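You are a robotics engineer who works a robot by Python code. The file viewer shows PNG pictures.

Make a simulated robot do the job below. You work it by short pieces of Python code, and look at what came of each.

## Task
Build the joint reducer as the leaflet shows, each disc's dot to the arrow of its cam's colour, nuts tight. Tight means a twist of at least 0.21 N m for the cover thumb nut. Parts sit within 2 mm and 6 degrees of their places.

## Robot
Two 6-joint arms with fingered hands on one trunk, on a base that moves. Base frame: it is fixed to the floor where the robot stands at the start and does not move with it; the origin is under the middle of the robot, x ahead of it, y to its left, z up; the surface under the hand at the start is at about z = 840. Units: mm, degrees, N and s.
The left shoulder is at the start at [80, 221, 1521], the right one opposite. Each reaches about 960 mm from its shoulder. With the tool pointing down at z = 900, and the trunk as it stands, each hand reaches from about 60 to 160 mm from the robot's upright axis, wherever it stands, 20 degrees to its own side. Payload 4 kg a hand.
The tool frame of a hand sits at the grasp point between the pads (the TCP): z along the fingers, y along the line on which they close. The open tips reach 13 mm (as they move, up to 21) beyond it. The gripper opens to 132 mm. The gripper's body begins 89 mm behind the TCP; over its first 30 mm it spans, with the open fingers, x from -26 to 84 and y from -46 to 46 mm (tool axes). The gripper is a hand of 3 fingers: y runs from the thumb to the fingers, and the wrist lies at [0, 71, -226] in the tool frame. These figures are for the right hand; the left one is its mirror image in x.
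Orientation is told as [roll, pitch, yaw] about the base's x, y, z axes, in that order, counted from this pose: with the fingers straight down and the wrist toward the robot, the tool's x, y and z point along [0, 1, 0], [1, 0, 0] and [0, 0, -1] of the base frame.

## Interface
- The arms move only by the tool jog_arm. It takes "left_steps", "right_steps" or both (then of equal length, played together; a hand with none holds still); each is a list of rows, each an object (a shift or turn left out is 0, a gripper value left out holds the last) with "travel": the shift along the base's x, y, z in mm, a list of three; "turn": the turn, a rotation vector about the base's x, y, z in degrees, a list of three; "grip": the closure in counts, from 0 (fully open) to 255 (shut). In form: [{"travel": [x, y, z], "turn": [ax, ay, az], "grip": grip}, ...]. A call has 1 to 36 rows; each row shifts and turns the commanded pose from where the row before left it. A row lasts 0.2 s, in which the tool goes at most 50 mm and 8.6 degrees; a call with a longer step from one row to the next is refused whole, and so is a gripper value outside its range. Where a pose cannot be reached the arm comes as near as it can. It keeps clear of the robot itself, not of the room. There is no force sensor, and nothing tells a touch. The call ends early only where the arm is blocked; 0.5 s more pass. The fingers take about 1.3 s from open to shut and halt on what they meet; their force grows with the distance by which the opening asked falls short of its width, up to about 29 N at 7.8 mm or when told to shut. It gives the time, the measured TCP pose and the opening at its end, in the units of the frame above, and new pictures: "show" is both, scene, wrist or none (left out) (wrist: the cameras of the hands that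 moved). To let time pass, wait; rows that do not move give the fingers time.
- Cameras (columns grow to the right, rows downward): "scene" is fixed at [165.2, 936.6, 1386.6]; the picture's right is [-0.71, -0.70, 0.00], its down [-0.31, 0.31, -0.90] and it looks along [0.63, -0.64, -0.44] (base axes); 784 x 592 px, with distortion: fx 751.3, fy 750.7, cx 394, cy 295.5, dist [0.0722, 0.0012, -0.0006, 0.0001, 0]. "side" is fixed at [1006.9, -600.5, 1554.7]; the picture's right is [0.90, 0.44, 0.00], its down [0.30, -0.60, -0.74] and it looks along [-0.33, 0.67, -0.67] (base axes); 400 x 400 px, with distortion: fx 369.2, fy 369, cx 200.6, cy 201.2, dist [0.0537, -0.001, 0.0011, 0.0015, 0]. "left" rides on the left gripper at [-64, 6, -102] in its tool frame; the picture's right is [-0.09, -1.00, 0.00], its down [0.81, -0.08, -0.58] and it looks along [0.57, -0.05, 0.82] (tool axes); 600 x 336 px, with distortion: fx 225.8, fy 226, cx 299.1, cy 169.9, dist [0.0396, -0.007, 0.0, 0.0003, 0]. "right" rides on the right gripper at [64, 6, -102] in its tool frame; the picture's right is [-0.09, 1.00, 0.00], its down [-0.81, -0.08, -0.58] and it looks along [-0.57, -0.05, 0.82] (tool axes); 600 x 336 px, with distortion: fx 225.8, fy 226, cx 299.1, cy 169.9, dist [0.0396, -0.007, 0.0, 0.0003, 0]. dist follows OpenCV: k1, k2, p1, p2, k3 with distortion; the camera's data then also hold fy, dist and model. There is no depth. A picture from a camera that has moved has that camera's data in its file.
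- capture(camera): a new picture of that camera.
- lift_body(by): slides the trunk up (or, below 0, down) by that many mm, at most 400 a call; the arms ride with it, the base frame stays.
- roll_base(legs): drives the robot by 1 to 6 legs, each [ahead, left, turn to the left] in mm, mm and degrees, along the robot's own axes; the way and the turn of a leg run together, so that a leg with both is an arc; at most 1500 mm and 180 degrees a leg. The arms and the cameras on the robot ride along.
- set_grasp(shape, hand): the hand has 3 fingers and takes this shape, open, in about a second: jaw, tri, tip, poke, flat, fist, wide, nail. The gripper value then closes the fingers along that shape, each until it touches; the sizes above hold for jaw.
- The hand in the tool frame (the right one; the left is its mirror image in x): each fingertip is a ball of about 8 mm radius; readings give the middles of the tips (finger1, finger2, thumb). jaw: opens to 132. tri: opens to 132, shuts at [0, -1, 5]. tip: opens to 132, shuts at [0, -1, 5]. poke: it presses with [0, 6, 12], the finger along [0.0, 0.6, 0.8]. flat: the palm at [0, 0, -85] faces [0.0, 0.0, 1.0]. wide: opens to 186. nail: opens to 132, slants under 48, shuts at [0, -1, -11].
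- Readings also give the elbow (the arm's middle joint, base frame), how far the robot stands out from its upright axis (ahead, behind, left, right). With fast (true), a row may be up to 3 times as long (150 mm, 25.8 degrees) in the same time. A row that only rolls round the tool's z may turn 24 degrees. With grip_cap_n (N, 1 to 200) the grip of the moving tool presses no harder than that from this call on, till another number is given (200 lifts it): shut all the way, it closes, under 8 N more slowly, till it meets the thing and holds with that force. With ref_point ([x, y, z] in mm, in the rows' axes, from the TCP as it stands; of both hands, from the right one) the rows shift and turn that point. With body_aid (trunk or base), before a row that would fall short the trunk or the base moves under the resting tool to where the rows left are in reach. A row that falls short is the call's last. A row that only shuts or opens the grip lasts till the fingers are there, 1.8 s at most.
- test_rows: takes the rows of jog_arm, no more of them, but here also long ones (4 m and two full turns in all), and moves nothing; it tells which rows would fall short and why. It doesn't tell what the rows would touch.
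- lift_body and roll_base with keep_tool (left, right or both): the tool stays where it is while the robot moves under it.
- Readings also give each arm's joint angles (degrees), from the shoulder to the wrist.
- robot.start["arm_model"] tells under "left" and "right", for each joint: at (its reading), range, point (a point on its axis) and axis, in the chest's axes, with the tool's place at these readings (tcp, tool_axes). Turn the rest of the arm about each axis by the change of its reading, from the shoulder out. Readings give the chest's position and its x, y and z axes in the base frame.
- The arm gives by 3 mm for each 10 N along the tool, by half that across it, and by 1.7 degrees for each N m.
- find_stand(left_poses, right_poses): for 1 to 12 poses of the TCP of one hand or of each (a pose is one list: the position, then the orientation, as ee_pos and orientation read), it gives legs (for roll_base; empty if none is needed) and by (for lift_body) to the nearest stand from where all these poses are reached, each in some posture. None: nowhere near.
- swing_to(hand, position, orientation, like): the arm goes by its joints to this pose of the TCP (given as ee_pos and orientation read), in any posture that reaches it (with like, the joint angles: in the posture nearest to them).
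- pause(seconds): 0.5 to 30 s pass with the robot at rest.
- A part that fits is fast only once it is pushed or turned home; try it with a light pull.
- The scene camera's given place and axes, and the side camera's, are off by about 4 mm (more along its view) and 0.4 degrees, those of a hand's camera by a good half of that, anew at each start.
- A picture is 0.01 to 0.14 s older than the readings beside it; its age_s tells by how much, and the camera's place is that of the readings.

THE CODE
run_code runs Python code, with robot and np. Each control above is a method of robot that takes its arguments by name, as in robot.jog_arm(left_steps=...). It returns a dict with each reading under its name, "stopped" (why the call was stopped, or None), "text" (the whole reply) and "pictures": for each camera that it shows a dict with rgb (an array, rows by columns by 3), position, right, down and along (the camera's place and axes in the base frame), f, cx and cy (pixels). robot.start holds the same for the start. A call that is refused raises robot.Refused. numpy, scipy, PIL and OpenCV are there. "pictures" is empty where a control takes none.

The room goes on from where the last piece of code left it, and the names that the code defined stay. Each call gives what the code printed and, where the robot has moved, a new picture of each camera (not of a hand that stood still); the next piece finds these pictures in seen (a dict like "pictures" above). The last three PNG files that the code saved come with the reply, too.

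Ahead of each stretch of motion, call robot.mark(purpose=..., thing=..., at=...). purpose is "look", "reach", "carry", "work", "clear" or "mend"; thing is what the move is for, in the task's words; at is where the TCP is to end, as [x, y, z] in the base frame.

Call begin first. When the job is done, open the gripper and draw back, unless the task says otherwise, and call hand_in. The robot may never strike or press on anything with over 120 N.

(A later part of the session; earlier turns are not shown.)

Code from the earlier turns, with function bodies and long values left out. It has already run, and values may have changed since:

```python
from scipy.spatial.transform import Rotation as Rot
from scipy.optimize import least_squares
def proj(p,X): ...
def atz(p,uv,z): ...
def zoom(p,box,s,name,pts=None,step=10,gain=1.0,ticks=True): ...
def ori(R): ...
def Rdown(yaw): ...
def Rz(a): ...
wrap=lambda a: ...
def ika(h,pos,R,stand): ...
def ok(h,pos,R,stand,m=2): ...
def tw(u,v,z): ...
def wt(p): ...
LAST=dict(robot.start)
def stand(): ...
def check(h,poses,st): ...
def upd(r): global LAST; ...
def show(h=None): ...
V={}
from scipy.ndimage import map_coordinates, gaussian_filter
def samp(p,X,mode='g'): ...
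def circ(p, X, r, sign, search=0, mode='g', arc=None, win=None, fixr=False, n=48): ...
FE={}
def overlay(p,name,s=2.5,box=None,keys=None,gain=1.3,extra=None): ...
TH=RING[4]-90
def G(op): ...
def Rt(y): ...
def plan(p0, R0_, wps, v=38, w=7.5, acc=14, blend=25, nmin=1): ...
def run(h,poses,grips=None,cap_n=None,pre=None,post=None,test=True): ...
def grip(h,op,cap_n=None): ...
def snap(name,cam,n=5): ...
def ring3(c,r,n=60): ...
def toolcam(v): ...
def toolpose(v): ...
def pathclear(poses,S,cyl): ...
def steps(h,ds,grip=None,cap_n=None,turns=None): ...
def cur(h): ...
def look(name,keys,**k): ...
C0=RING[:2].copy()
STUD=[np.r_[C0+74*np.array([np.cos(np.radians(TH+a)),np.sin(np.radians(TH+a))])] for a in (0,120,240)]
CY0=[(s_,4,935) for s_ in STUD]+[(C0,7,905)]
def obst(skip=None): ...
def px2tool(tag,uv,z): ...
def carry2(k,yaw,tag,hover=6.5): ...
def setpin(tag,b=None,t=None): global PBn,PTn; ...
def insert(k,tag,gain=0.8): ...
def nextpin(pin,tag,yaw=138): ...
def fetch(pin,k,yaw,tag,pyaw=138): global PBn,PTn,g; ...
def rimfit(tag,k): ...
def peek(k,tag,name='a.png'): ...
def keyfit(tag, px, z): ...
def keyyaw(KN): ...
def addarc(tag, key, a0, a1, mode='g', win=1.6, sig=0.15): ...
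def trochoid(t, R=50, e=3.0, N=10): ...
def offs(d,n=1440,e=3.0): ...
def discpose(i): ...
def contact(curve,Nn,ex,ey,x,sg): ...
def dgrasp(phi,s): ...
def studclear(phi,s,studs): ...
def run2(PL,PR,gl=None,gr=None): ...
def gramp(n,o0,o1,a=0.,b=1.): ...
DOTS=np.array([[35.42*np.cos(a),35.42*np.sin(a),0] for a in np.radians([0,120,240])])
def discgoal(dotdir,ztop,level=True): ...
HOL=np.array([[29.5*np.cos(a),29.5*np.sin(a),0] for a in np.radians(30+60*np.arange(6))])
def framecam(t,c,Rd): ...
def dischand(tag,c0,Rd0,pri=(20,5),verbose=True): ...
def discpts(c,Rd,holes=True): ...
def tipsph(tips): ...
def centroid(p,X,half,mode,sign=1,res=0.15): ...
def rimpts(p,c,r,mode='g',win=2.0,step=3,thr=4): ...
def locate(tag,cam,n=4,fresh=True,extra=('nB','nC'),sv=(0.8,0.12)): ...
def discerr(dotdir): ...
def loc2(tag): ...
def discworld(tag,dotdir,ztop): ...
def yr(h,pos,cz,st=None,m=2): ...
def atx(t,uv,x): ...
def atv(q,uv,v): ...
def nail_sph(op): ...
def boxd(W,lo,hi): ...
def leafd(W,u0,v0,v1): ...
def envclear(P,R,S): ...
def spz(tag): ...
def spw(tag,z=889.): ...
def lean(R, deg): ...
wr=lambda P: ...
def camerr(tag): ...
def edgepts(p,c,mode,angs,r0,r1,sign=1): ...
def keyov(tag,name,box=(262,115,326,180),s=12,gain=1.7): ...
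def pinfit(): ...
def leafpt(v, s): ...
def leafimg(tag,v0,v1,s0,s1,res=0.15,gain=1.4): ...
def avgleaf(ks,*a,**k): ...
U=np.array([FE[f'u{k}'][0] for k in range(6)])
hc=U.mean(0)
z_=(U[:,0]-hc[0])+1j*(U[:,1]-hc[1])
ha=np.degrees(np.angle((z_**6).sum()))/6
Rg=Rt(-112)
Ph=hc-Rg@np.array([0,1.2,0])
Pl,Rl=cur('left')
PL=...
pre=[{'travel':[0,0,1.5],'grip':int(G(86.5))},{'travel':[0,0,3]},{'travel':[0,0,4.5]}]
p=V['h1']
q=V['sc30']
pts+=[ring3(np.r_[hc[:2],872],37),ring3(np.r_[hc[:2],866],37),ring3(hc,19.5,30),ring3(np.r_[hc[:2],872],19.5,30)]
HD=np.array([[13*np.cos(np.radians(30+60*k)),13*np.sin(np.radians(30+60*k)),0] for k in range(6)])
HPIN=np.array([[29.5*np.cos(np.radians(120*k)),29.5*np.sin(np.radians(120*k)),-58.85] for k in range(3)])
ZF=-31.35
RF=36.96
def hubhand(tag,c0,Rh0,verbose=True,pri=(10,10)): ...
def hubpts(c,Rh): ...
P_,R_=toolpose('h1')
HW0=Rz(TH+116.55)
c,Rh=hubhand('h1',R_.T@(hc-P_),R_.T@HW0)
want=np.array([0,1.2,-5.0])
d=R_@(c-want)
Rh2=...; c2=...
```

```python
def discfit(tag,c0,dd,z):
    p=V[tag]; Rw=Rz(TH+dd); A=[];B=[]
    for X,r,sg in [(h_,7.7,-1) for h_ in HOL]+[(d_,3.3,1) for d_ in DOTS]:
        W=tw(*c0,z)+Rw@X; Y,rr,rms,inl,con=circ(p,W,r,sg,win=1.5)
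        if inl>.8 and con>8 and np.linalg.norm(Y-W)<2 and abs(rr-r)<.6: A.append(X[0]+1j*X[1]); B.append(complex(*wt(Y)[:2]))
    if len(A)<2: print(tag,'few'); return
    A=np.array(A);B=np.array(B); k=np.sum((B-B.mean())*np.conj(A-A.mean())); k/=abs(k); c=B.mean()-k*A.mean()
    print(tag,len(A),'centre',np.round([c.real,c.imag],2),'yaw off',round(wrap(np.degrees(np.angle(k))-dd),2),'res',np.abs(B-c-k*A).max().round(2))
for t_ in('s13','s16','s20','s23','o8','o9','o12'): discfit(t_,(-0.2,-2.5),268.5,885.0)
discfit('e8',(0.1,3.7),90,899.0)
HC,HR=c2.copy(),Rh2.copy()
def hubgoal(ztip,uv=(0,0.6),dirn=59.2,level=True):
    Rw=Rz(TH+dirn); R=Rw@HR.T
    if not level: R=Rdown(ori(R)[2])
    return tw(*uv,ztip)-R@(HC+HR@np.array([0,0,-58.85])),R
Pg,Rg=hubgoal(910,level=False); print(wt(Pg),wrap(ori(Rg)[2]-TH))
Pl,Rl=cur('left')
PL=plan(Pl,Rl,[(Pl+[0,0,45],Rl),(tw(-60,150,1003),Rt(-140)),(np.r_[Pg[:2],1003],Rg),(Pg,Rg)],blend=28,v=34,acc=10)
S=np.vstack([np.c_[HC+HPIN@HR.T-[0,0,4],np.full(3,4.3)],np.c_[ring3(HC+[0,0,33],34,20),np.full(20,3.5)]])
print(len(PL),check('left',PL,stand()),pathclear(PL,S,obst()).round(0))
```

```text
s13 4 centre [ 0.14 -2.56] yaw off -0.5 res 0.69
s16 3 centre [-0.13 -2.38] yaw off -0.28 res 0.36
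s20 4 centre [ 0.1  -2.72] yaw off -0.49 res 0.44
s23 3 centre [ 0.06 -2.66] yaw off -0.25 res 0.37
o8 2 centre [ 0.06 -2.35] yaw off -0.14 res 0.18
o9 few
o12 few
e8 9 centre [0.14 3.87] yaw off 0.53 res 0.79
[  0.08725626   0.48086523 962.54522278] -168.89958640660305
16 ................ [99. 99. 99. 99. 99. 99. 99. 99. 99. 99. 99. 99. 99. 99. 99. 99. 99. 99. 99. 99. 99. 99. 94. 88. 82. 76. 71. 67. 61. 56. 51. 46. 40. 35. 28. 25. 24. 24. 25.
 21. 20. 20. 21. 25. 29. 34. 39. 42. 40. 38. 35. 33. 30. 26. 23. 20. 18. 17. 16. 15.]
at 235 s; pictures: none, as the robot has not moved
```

```python
Pg,Rg=hubgoal(909,(0.1,0.6),60,level=False)
PL=plan(Pl,Rl,[(Pl+[0,0,45],Rl),(tw(-60,150,1003),Rt(-140)),(np.r_[Pg[:2],1003],Rg),(Pg,Rg)],blend=28,v=34,acc=10)
robot.mark(purpose='carry',thing='output hub',at=[float(Pg[0]),float(Pg[1]),929.])
run('left',PL)
loc2('h4'); HC,HR=hubhand('h4',HC,HR)
def huberr():
    P_,R_=cur('left'); Rw=R_@HR; top=P_+R_@HC; tip=top+Rw@np.array([0,0,-58.85])
    print('tip centre',wt(tip).round(2),'top',wt(top).round(2),'tilt',np.degrees(Rw[:2,2]).round(2),'pin dir',round(np.degrees(np.arctan2(Rw[1,0],Rw[0,0]))-TH,2),LAST['left_fingertips']); return top,Rw
top,Rw=huberr()
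zoom(V['h4'],(150,10,450,240),4,'a.png',pts=proj(toolcam('h4'),hubpts(HC,HR)),gain=1.5,step=50)
def hubscene(name,tag):
    snap(tag,'scene',10); P_,R_=cur('left'); Rw=R_@HR; top=P_+R_@HC
    pts=np.vstack([top+(ring3(h_+[0,0,dz],r,10))@Rw.T for h_ in HPIN for dz,r in((0,2.8),(4,4.2))]+[top+ring3([0,0,-30],37,40)@Rw.T])
    zoom(V[tag],(420,265,500,335),14,name,gain=2,pts=proj(V[tag],pts))
hubscene('b.png','sc31')
```

```text
left at [764.7 199.9 963.2] err [ 1.5  -0.73  1.65] rot [-0.09 -0.04  0.5 ] open 33.7 chest 1542.0 t 238.1
locate ['bb0', 'nB'] rim 59 inl 50 dv [ 0.35  0.79  0.62  0.15 -0.03  0.01] lm res 0.17
locate ['bb0', 'nB'] rim 59 inl 48 dv [ 0.33  0.79  0.59  0.14 -0.04  0.02] lm res 0.16
dots 6 edge 31 top [ 0.36  0.81 -6.32] tilt [1.01 0.92] pin dir -137.71 sd [0.08 0.02 0.13 0.17 0.15 0.11]
tip centre [  1.     1.11 910.31] top [  0.32  -0.16 969.14] tilt [-0.35 -1.36] pin dir 60.17 [[-12.7, 24.7, 5.2], [12.0, 22.9, 4.3], [0.1, -24.1, 2.3]]
at 238 s; pictures: scene, left, side, a.png, b.png
```

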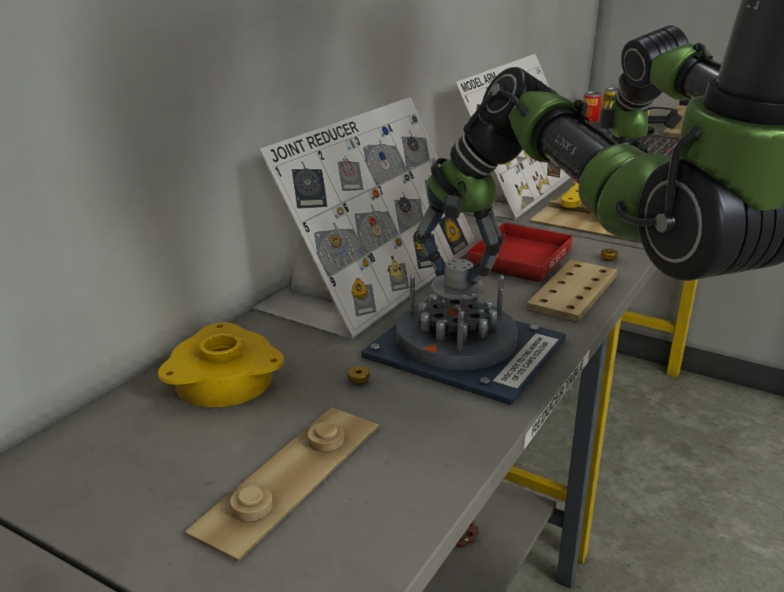

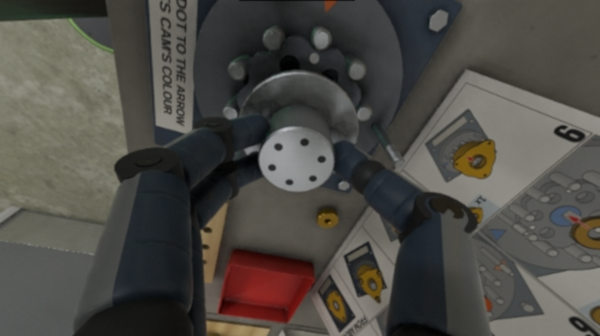

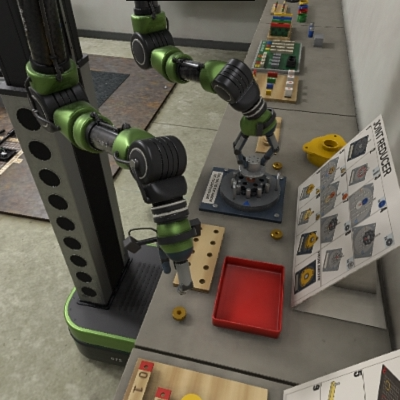

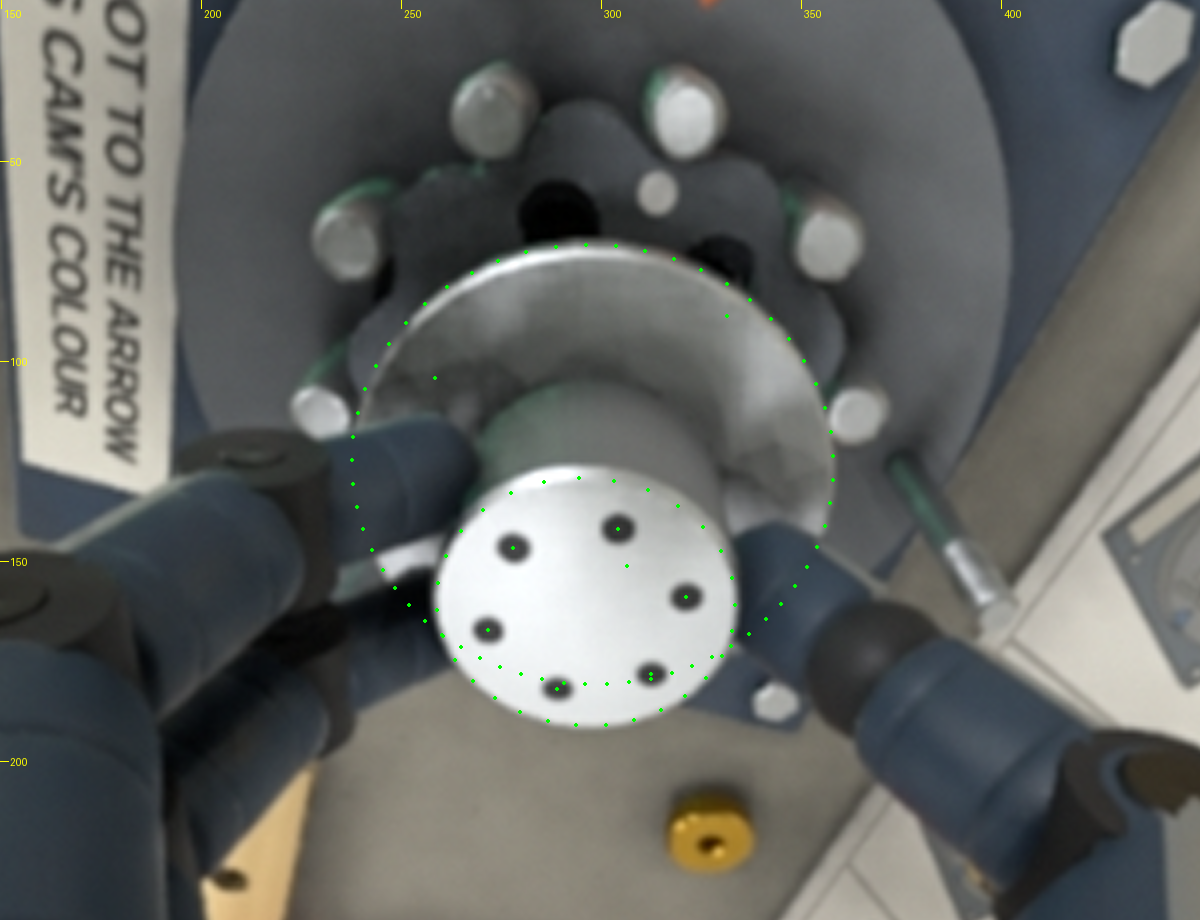

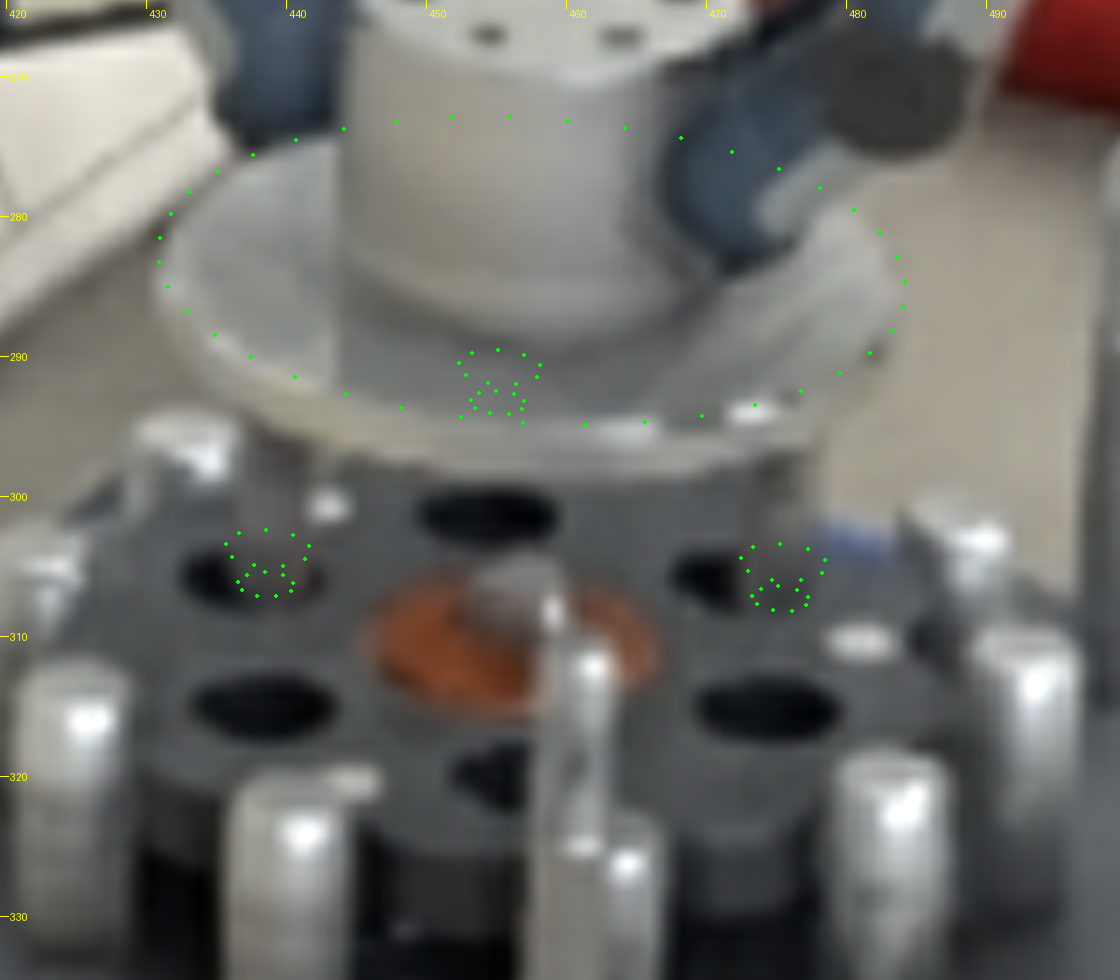

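```python
Pg,Rg=hubgoal(901,(0.1,0.9),60,level=True)
P_,R_=cur('left'); rv=Rot.from_matrix(Rg@R_.T).as_rotvec(degrees=True)*0.8; Rn=Rot.from_rotvec(rv,degrees=True).as_matrix()@R_
Pg=tw(0.2,0.9,901)-Rn@(HC+HR@np.array([0,0,-58.85])); d=Pg-P_; print(d,rv)
steps('left',[d*[.6,.6,.45],d*[.4,.4,.55]],turns=[rv*.6,rv*.4])
loc2('h5'); HC,HR=hubhand('h5',HC,HR); huberr(); hubscene('b.png','sc32')
```

```text
[-0.46635267  0.60682321 -9.30946781] [-1.08763754  0.28394172 -0.13517271]
moved [ -0.1   2.3 -10.3] asked [-0.5  0.6 -9.3] at [763.9 203.  952.5] open 33.7 
locate ['bb0', 'bb3', 'nB'] rim 44 inl 30 dv [-0.72 -0.22 -0.45  0.01 -0.09 -0.16] lm res 1.44
locate ['bb0', 'bb3', 'nB'] rim 56 inl 48 dv [-1.49 -0.23  1.03  0.02  0.02  0.01] lm res 0.2
dots 6 edge 31 top [ 0.38  0.8  -6.29] tilt [1.   0.93] pin dir -137.72 sd [0.08 0.02 0.12 0.17 0.15 0.11]
tip centre [  1.12   2.82 899.72] top [  0.69   2.32 958.57] tilt [-0.3  -0.58] pin dir 59.69 [[-12.7, 24.7, 5.2], [12.0, 22.9, 4.3], [0.1, -24.1, 2.3]]
at 239 s; pictures: scene, left, side, b.png
```

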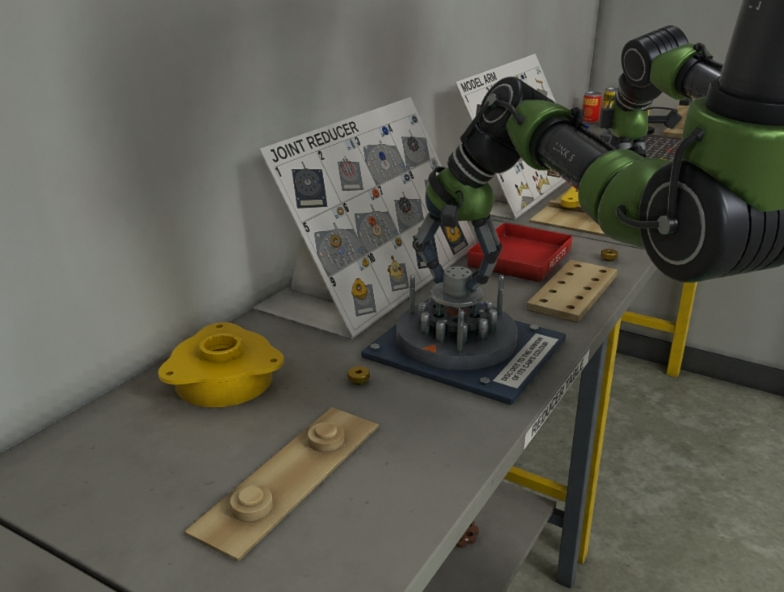

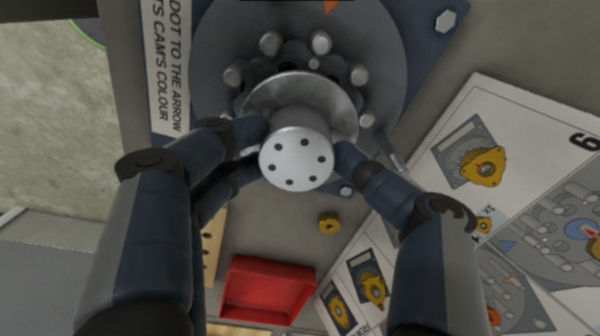

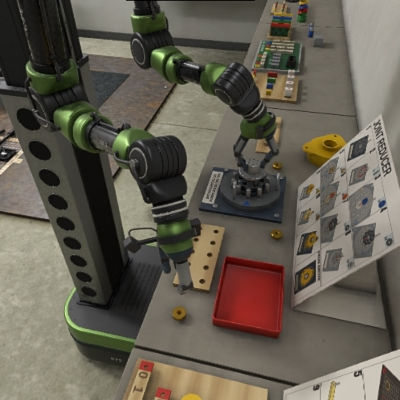

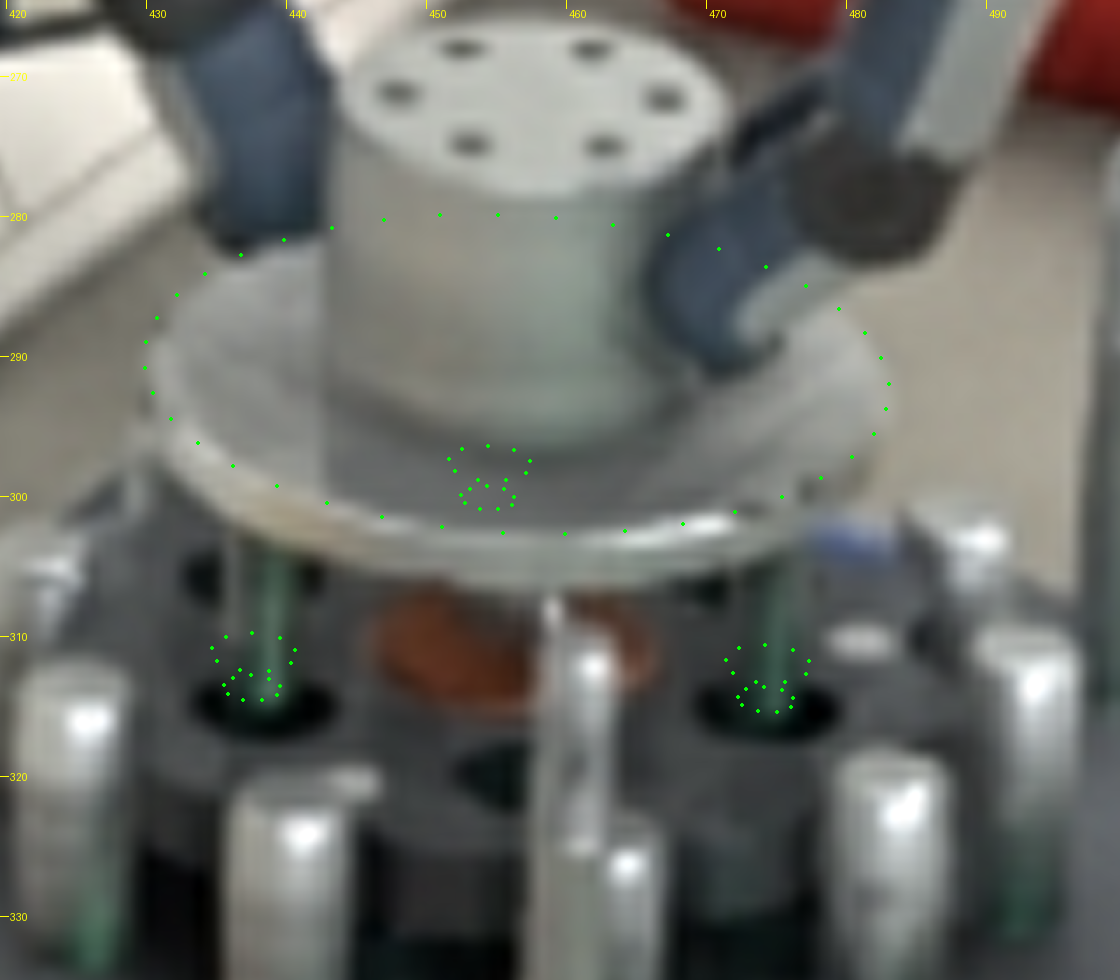

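```python
d=Rz(TH)@np.array([-0.7,-1.4,0])
steps('left',[d*0.3+[0,0,-4],d*0.4+[0,0,-4.5],d*0.3+[0,0,-3.5]])
loc2('h6'); HC,HR=hubhand('h6',HC,HR); huberr(); hubscene('b.png','sc33')
```

```text
moved [ -0.3  -1.5 -11.7] asked [ -0.4  -1.5 -12. ] at [763.5 201.6 940.6] open 33.7 
locate ['bb0', 'bb3', 'nB'] rim 62 inl 58 dv [ 0.28  0.72  0.99  0.1  -0.01  0.08] lm res 0.15
locate ['bb0', 'bb3', 'nB'] rim 63 inl 57 dv [ 0.3   0.72  1.    0.1  -0.01  0.08] lm res 0.14
dots 6 edge 31 top [ 0.39  0.8  -6.28] tilt [0.97 0.93] pin dir -137.7 sd [0.08 0.02 0.12 0.17 0.15 0.11]
tip centre [ -0.33   1.78 888.16] top [ -0.77   1.3  947.01] tilt [-0.31 -0.56] pin dir 59.71 [[-12.7, 24.7, 5.2], [12.0, 22.9, 4.3], [0.1, -24.1, 2.3]]
at 240 s; pictures: scene, left, side, b.png
```

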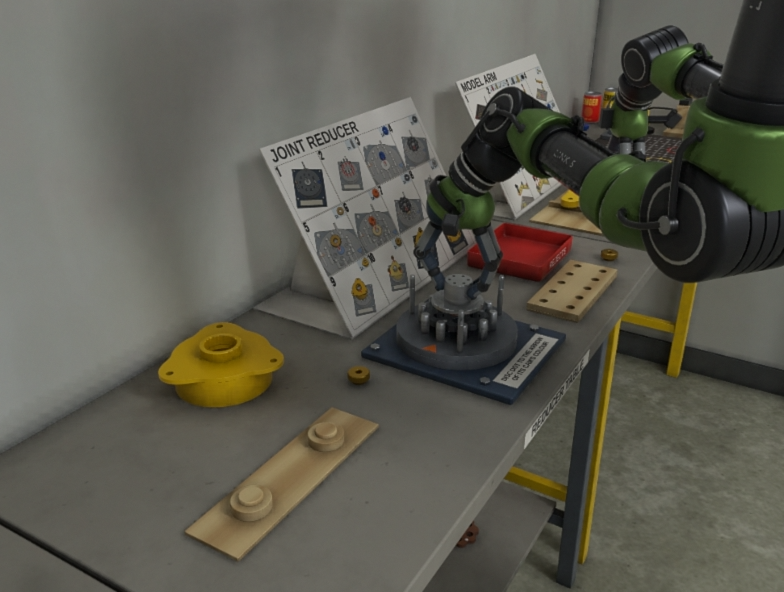

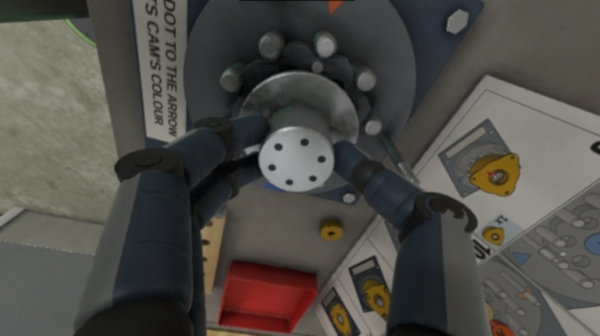

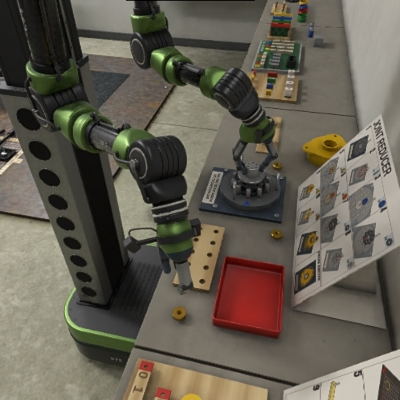

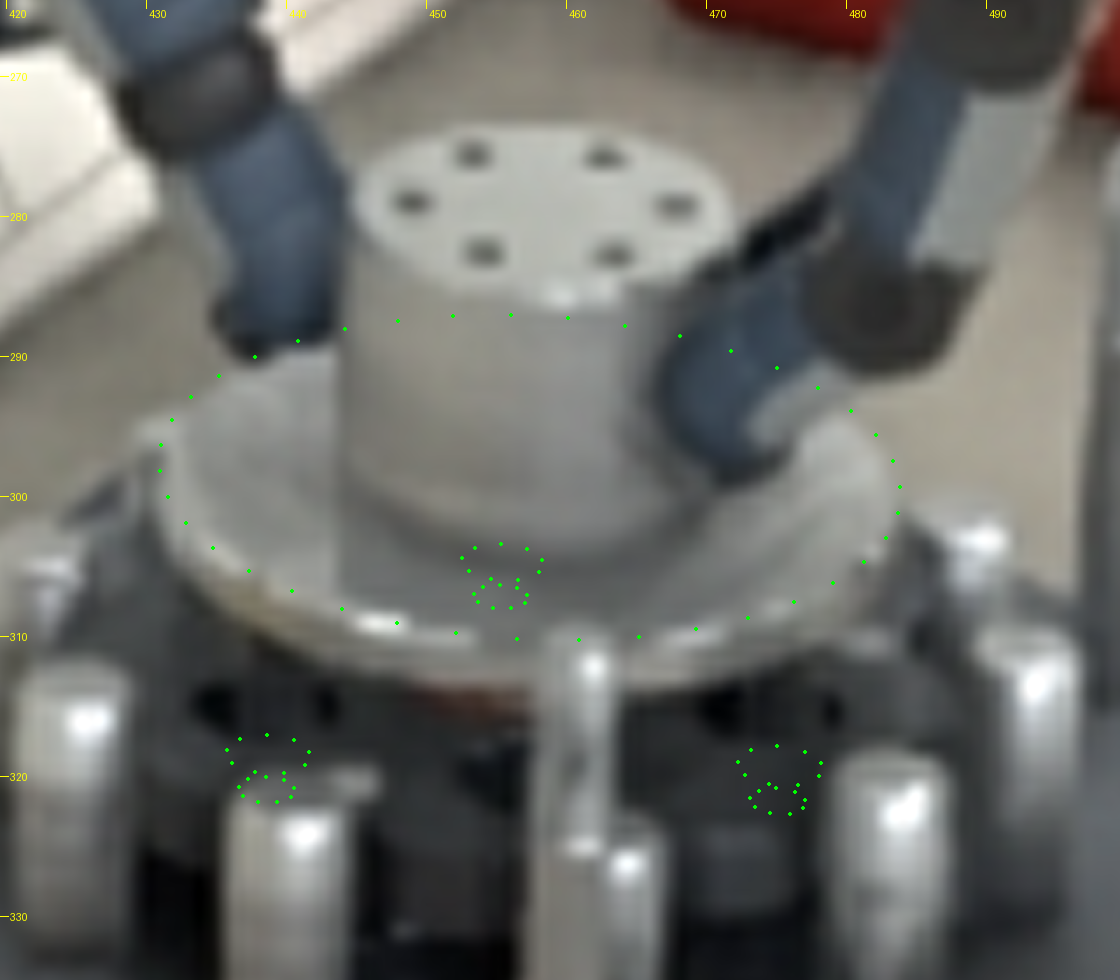

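```python
d=Rz(TH)@np.array([0.15,-1.25,0])
steps('left',[d+[0,0,-1],[0,0,-2.5],[0,0,-2.5]])
loc2('h7'); HC,HR=hubhand('h7',HC,HR); huberr(); hubscene('b.png','sc34')
```

```text
moved [ 2.1 -2.3 -6.3] asked [ 0.4 -1.2 -6. ] at [764.7 199.5 934.4] open 33.7 
locate ['bb0', 'bb3', 'nB'] rim 57 inl 52 dv [-0.05  1.27  0.85  0.09  0.    0.07] lm res 0.15
locate ['bb0', 'bb3', 'nB'] rim 57 inl 52 dv [-0.04  1.26  0.86  0.09  0.01  0.07] lm res 0.15
dots 6 edge 31 top [ 0.43  0.81 -6.25] tilt [1.06 0.94] pin dir -137.7 sd [0.08 0.02 0.12 0.17 0.15 0.11]
tip centre [ -0.33  -0.15 882.35] top [ -0.8   -0.69 941.19] tilt [-0.32 -0.62] pin dir 59.69 [[-12.7, 24.7, 5.2], [12.0, 22.9, 4.3], [0.1, -24.1, 2.3]]
at 241 s; pictures: scene, left, side, b.png
```

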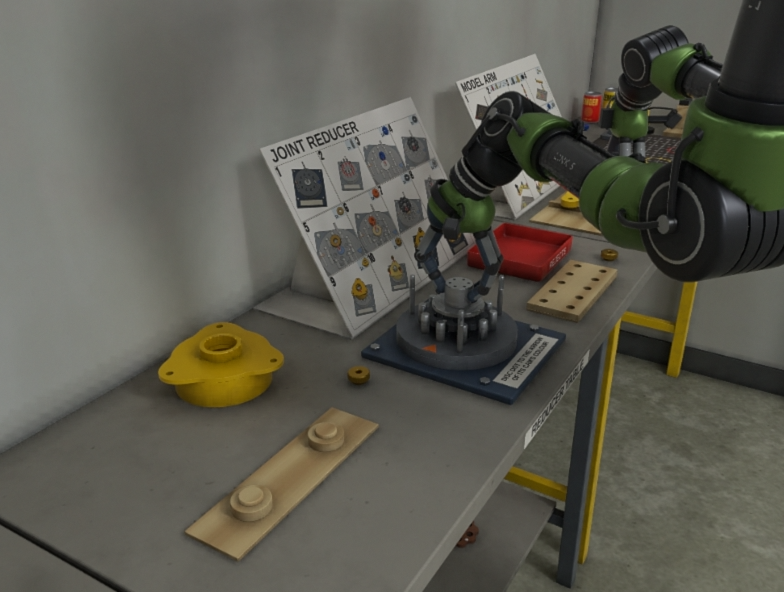

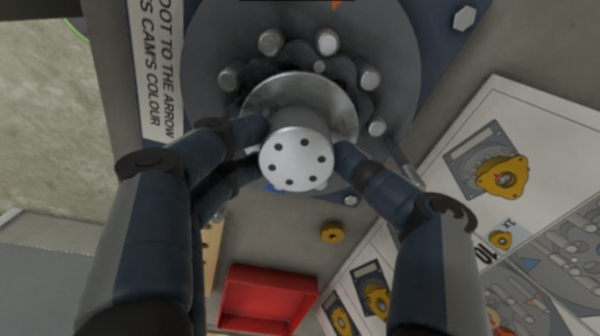

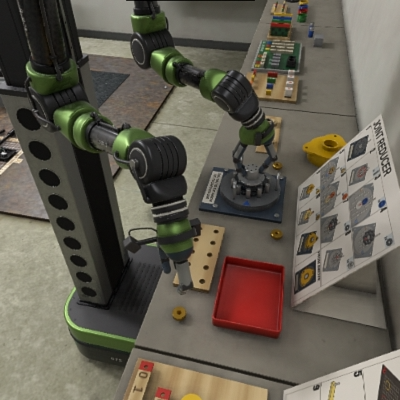

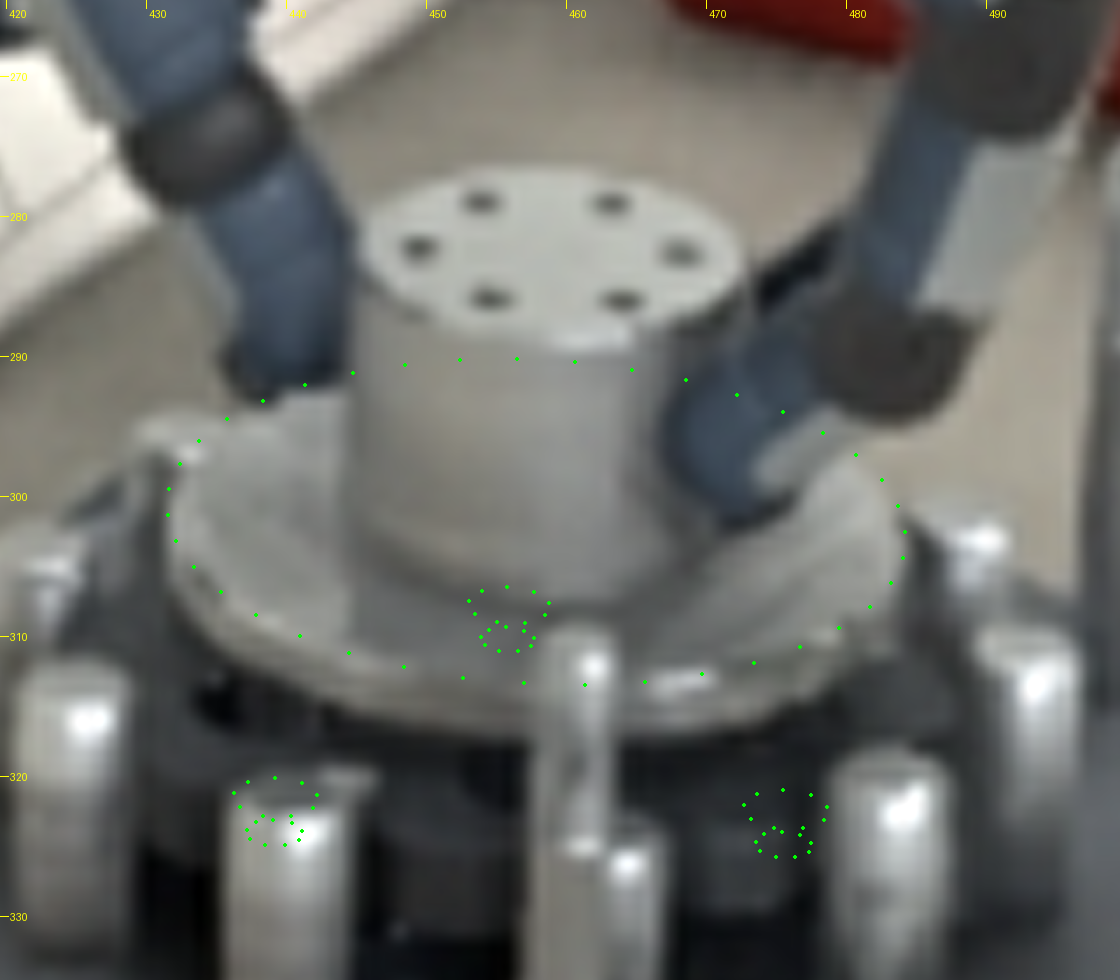

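```python
d=Rz(TH)@np.array([0.1,0.25,0])
steps('left',[d+[0,0,-2.5],[0,0,-2.3],[0,0,-1.7]])
loc2('h8'); HC,HR=hubhand('h8',HC,HR); huberr(); hubscene('b.png','sc35')
```

```text
moved [ 1.5  0.9 -4.5] asked [ 0.   0.3 -6.5] at [764.5 200.8 930.4] open 33.7 
locate ['bb0', 'bb3', 'nB'] rim 59 inl 52 dv [-0.27  0.63  1.25  0.07  0.04  0.1 ] lm res 0.24
locate ['bb0', 'bb3', 'nB'] rim 60 inl 51 dv [-0.27  0.63  1.23  0.07  0.04  0.1 ] lm res 0.25
dots 6 edge 31 top [ 0.46  0.75 -6.61] tilt [1.19 0.5 ] pin dir -137.62 sd [0.08 0.02 0.12 0.17 0.14 0.11]
tip centre [ -0.33  -0.04 878.26] top [ -0.43  -0.58 937.11] tilt [ 0.03 -0.53] pin dir 59.53 [[-12.7, 24.7, 5.2], [12.0, 22.9, 4.3], [0.1, -24.1, 2.3]]
at 242 s; pictures: scene, left, side, b.png
```

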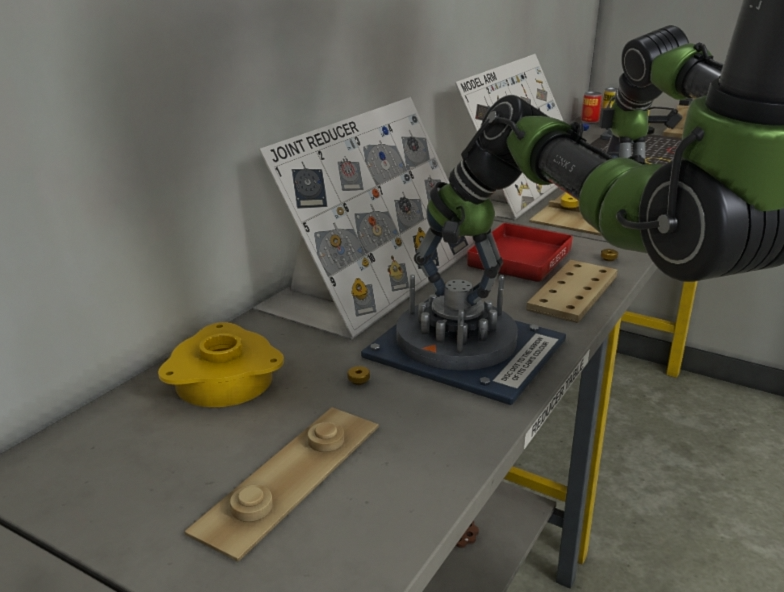

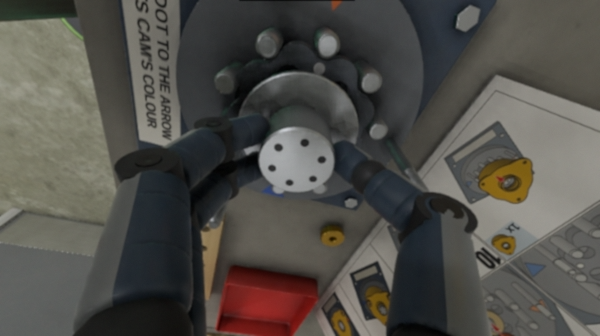

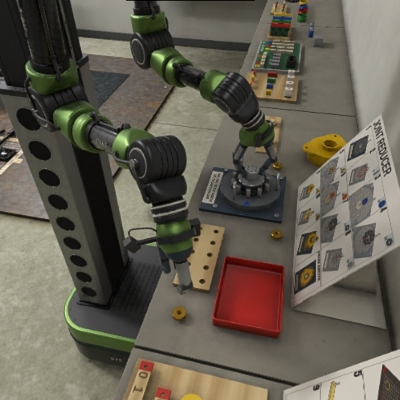

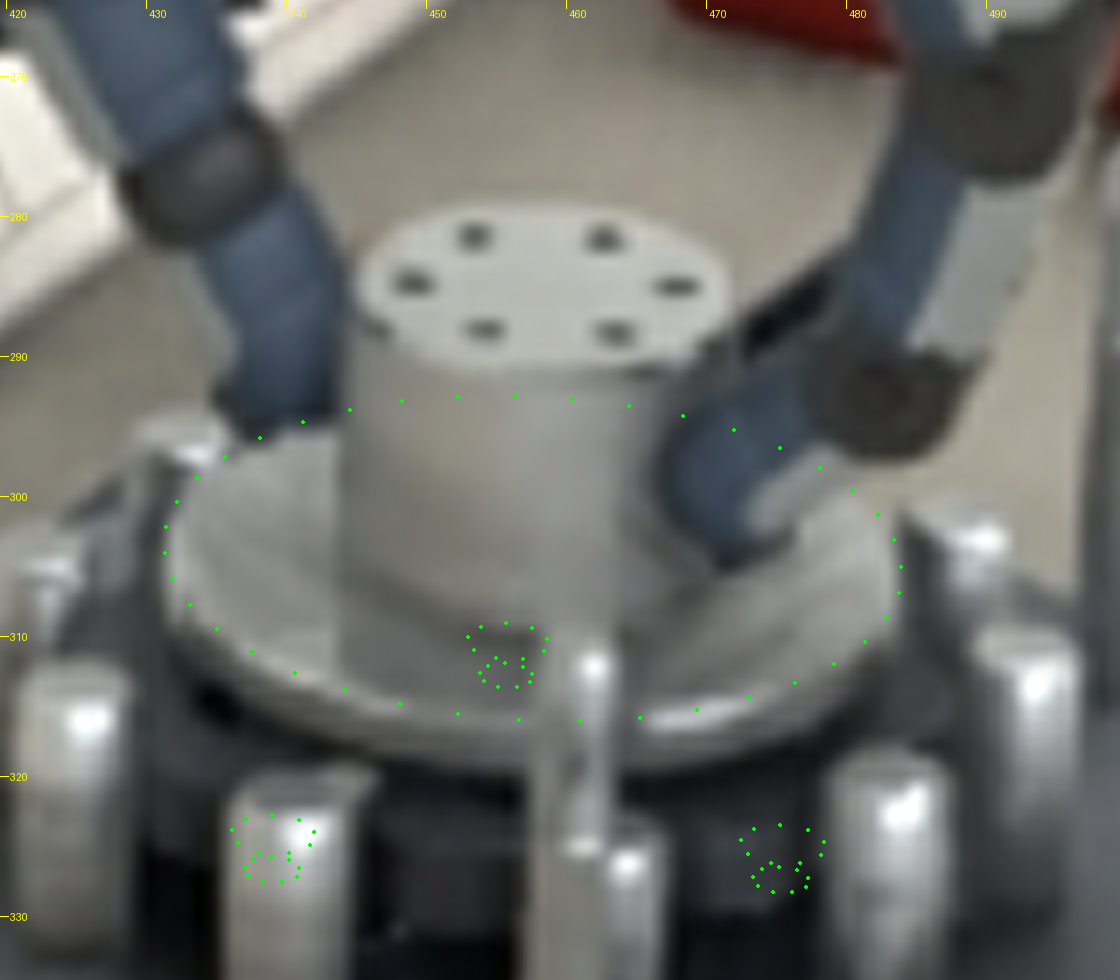

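```python
robot.mark(purpose='clear',thing='output hub',at=[764.5,200.5,930.])
grip('left',48); loc2('h9'); HC,HR=hubhand('h9',HC,HR); huberr()
zoom(V['h9'],(180,30,420,230),5,'a.png',pts=proj(toolcam('h9'),hubpts(HC,HR)),gain=1.5,step=50)
snap('sc36','scene',12); snap('sd36','side',12); zoom(V['sc36'],(420,270,500,340),14,'b.png',gain=2.4); zoom(V['sd36'],(225,160,275,205),20,'c.png',gain=1.8)
```

```text
left opening 47.6 [[-11.8, 32.1, 4.5], [11.5, 31.2, 4.7], [-0.2, -32.7, 3.3]] [764.0, 200.2, 927.4] None
locate ['bb0', 'bb3', 'nB'] rim 62 inl 55 dv [-0.56 -0.08 -0.52  0.02  0.1   0.13] lm res 0.21
locate ['bb0', 'bb3', 'nB'] rim 61 inl 55 dv [-0.6  -0.06 -0.55  0.01  0.09  0.13] lm res 0.21
dots 6 edge 32 top [ 0.86  0.21 -9.54] tilt [1.   0.29] pin dir -137.62 sd [0.08 0.02 0.12 0.16 0.14 0.11]
tip centre [ -0.28  -0.26 878.34] top [ -0.    -0.67 937.19] tilt [ 0.35 -0.32] pin dir 59.58 [[-11.8, 32.1, 4.5], [11.5, 31.2, 4.7], [-0.2, -32.7, 3.3]]
at 243 s; pictures: scene, left, side, a.png, b.png, c.png
```

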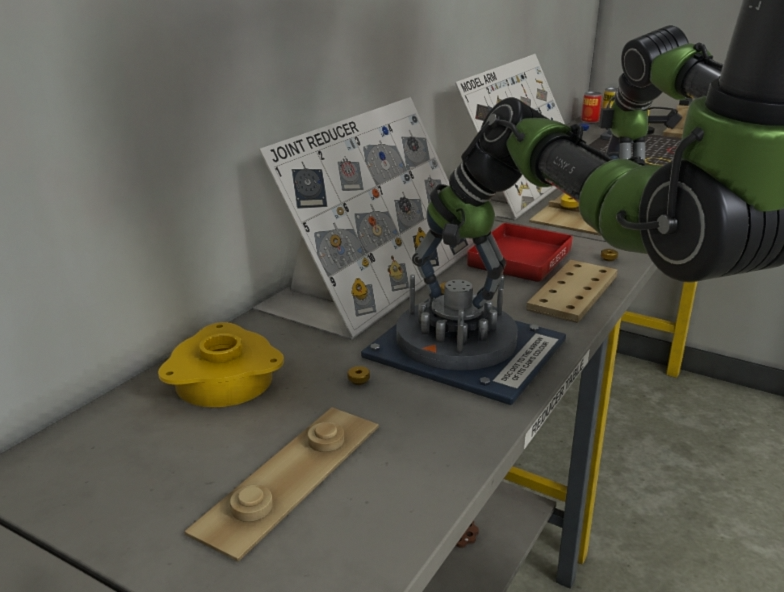

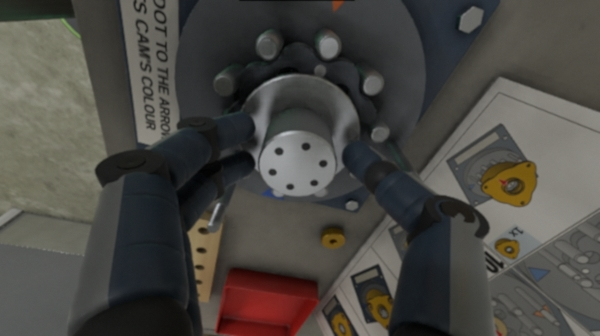

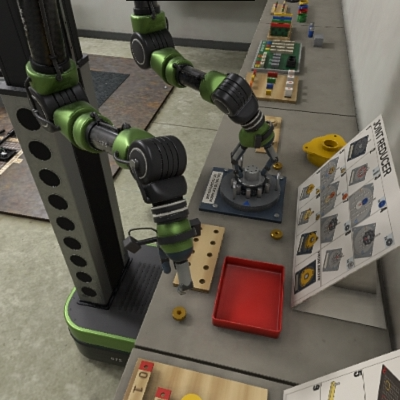

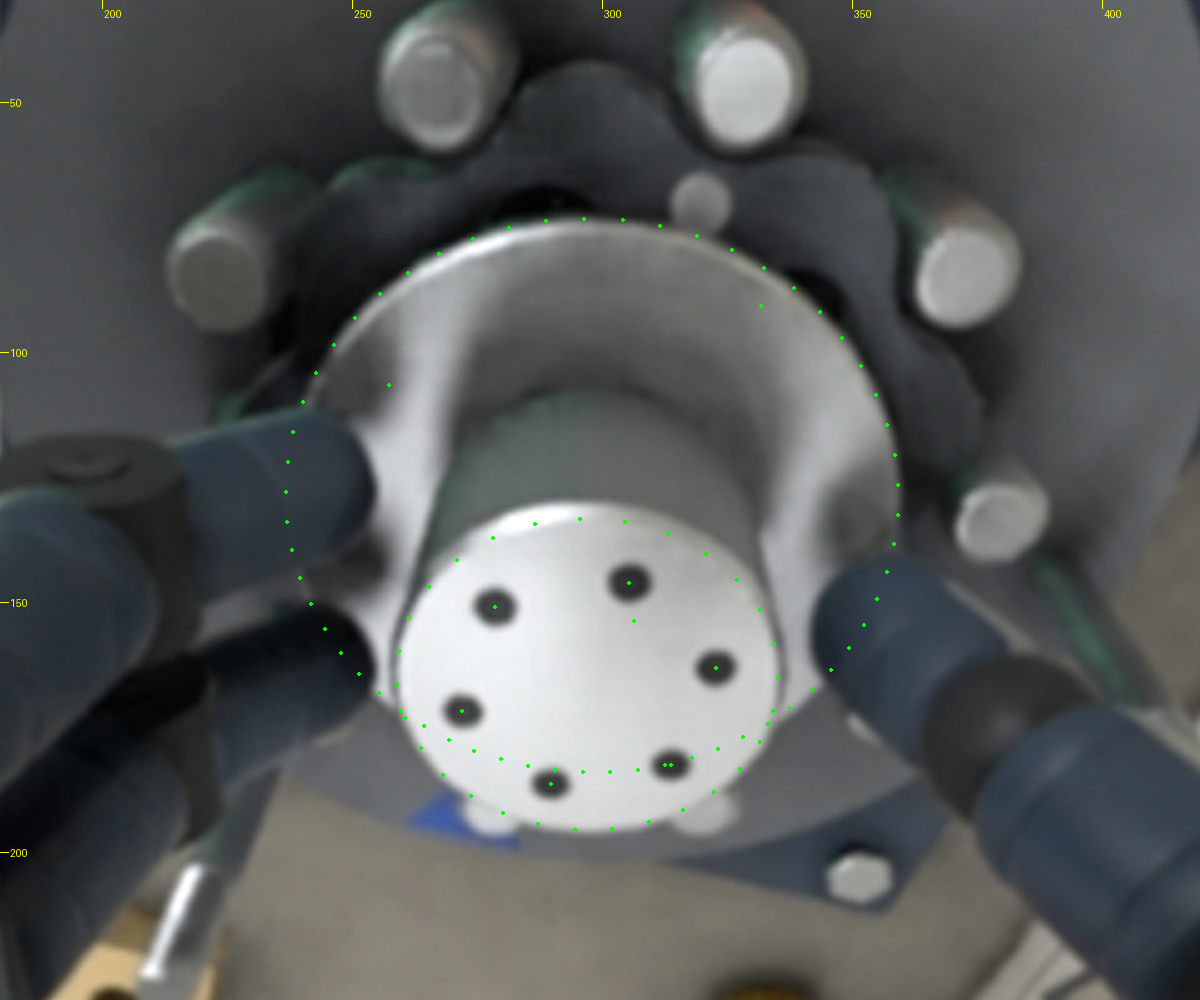

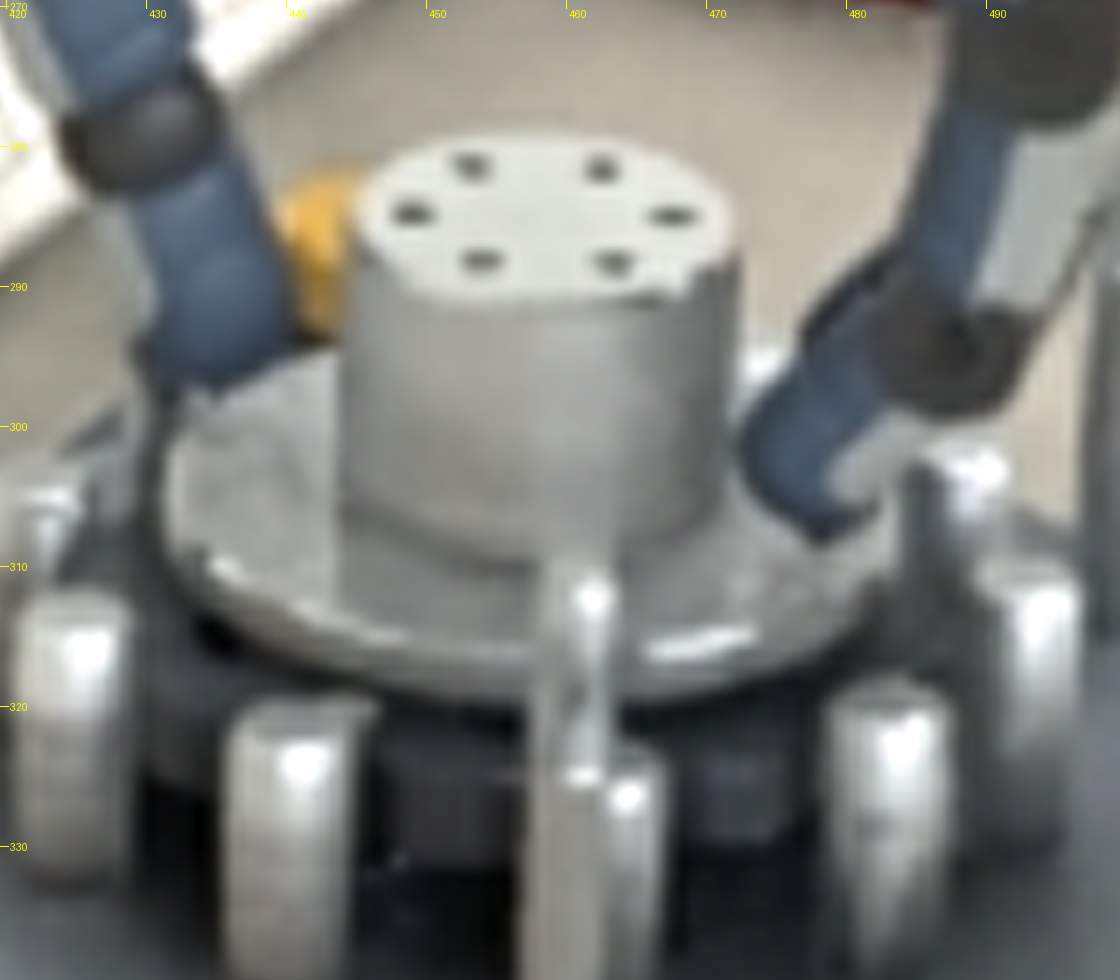

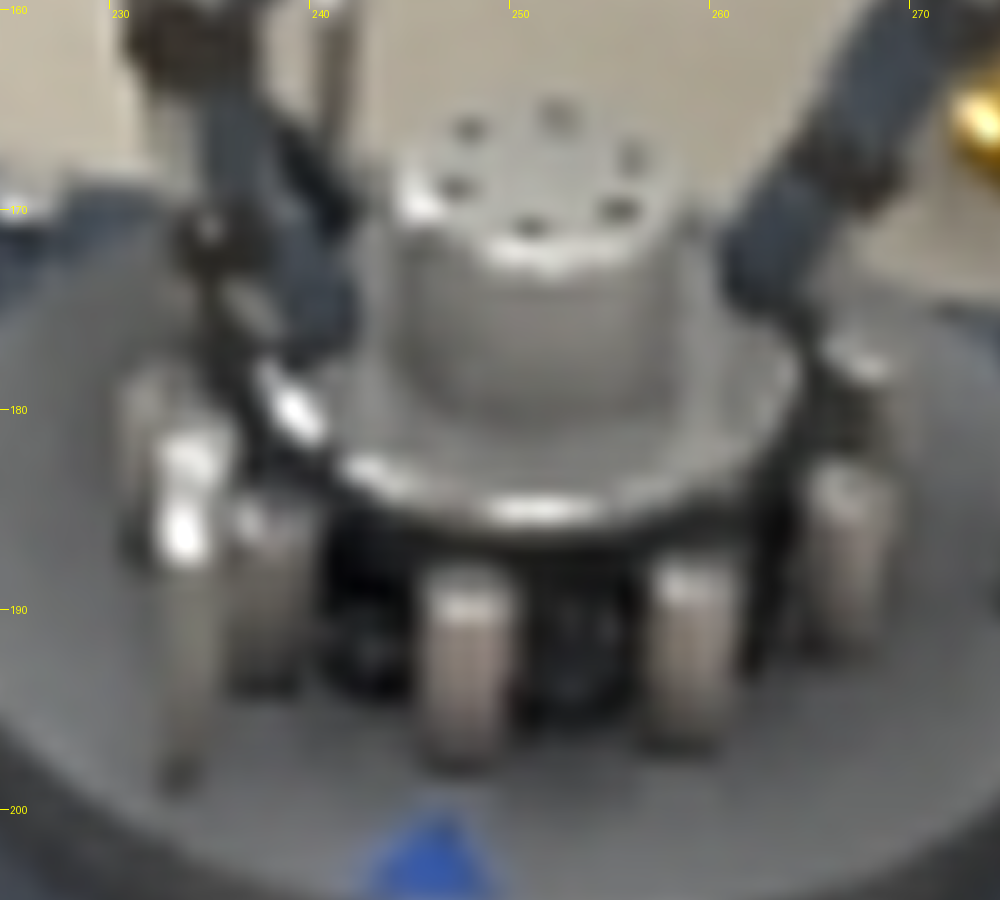

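```python
Hh=np.array([FE[f'c{k}'][0] for k in range(3)]); cc=Hh.mean(0); z_=(Hh[:,0]-cc[0])+1j*(Hh[:,1]-cc[1]); ca=np.degrees(np.angle((z_**3).sum()))/3
print(cc,wt(cc),np.abs(z_),(ca-TH)%120, FE['c0'])
st=stand()
for y in (-100,-105,-110,-115,-160,-165):
    q,e=ika('left',np.r_[cc[:2],897],Rt(y),st); rot=-((ca-TH)%120) if y>-130 else 120-((ca-TH)%120)
    print(y,None if q is None else q.round(0),round(e,1),'place',round(y+rot,1),[ok('left',np.r_[C0,z],Rt(y+rot),st) for z in(1008,931)],ika('left',np.r_[C0,931],Rt(y+rot),st)[0].round(0))
q=V['sc36']; pts=np.vstack([ring3([*cc[:2],897],27,30),ring3([*cc[:2],897],21.5,30),ring3([*cc[:2],840],63,50),ring3([*cc[:2],883.3],27,30)]+[ring3(h_,4.2,10) for h_ in Hh])
zoom(q,(150,315,295,415),9,'a.png',pts=proj(q,pts),gain=1.6)
zoom(V['e1'],(215,230,375,336),8,'b.png',pts=proj(V['e1'],pts),gain=1.6)
for s_ in STUD: print(wt(s_))
zoom(V['e8'],(370,15,450,80),12,'c.png',gain=1.1)
```

```text
[922.84745769 487.65350899 883.31151241] [221.99669857 242.70326474 883.31151241] [74.00409899 73.91129871 73.94337199] 74.84428621892017 [array([985.78054167, 448.71723275, 883.3114561 ]), 4, -1]
-100 [ -5.  38.  33. -42. -72. -82.] 11.7 place -174.8 [np.True_, np.True_] [ -38.   -2.   97.  -29.  -66. -132.]
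-105 [ -5.  36.  37. -42. -70. -87.] 16.7 place -179.8 [np.True_, np.True_] [ -37.   -3.   98.  -26.  -63. -138.]
-110 [ -4.  34.  40. -42. -68. -92.] 21.5 place -184.8 [np.True_, np.True_] [ -36.   -4.   98.  -22.  -61. -144.]
-115 [ -4.  32.  43. -41. -65. -97.] 26.2 place -189.8 [np.True_, np.True_] [ -35.   -4.   99.  -19.  -59. -150.]
-160 [  -0.   23.   58.  -18.  -44. -151.] 56.2 place -114.8 [np.True_, np.True_] [ -41.    8.   85.  -39. -102.  -80.]
-165 [   1.   23.   58.  -13.  -43. -159.] 57.6 place -119.8 [np.True_, np.True_] [-41.   7.  86. -40. -99. -84.]
Traceback (most recent call last):
  File "code162", line 10, in <module>
    for s_ in STUD: print(wt(s_))
                          ~~^^^^
  File "code12", line 6, in wt
    def wt(p): return np.r_[Rz(-TH)[:2,:2]@(np.asarray(p)[:2]-C0),p[2]]
                                                                  ~^^^
IndexError: index 2 is out of bounds for axis 0 with size 2
at 243 s; pictures: a.png, b.png
```

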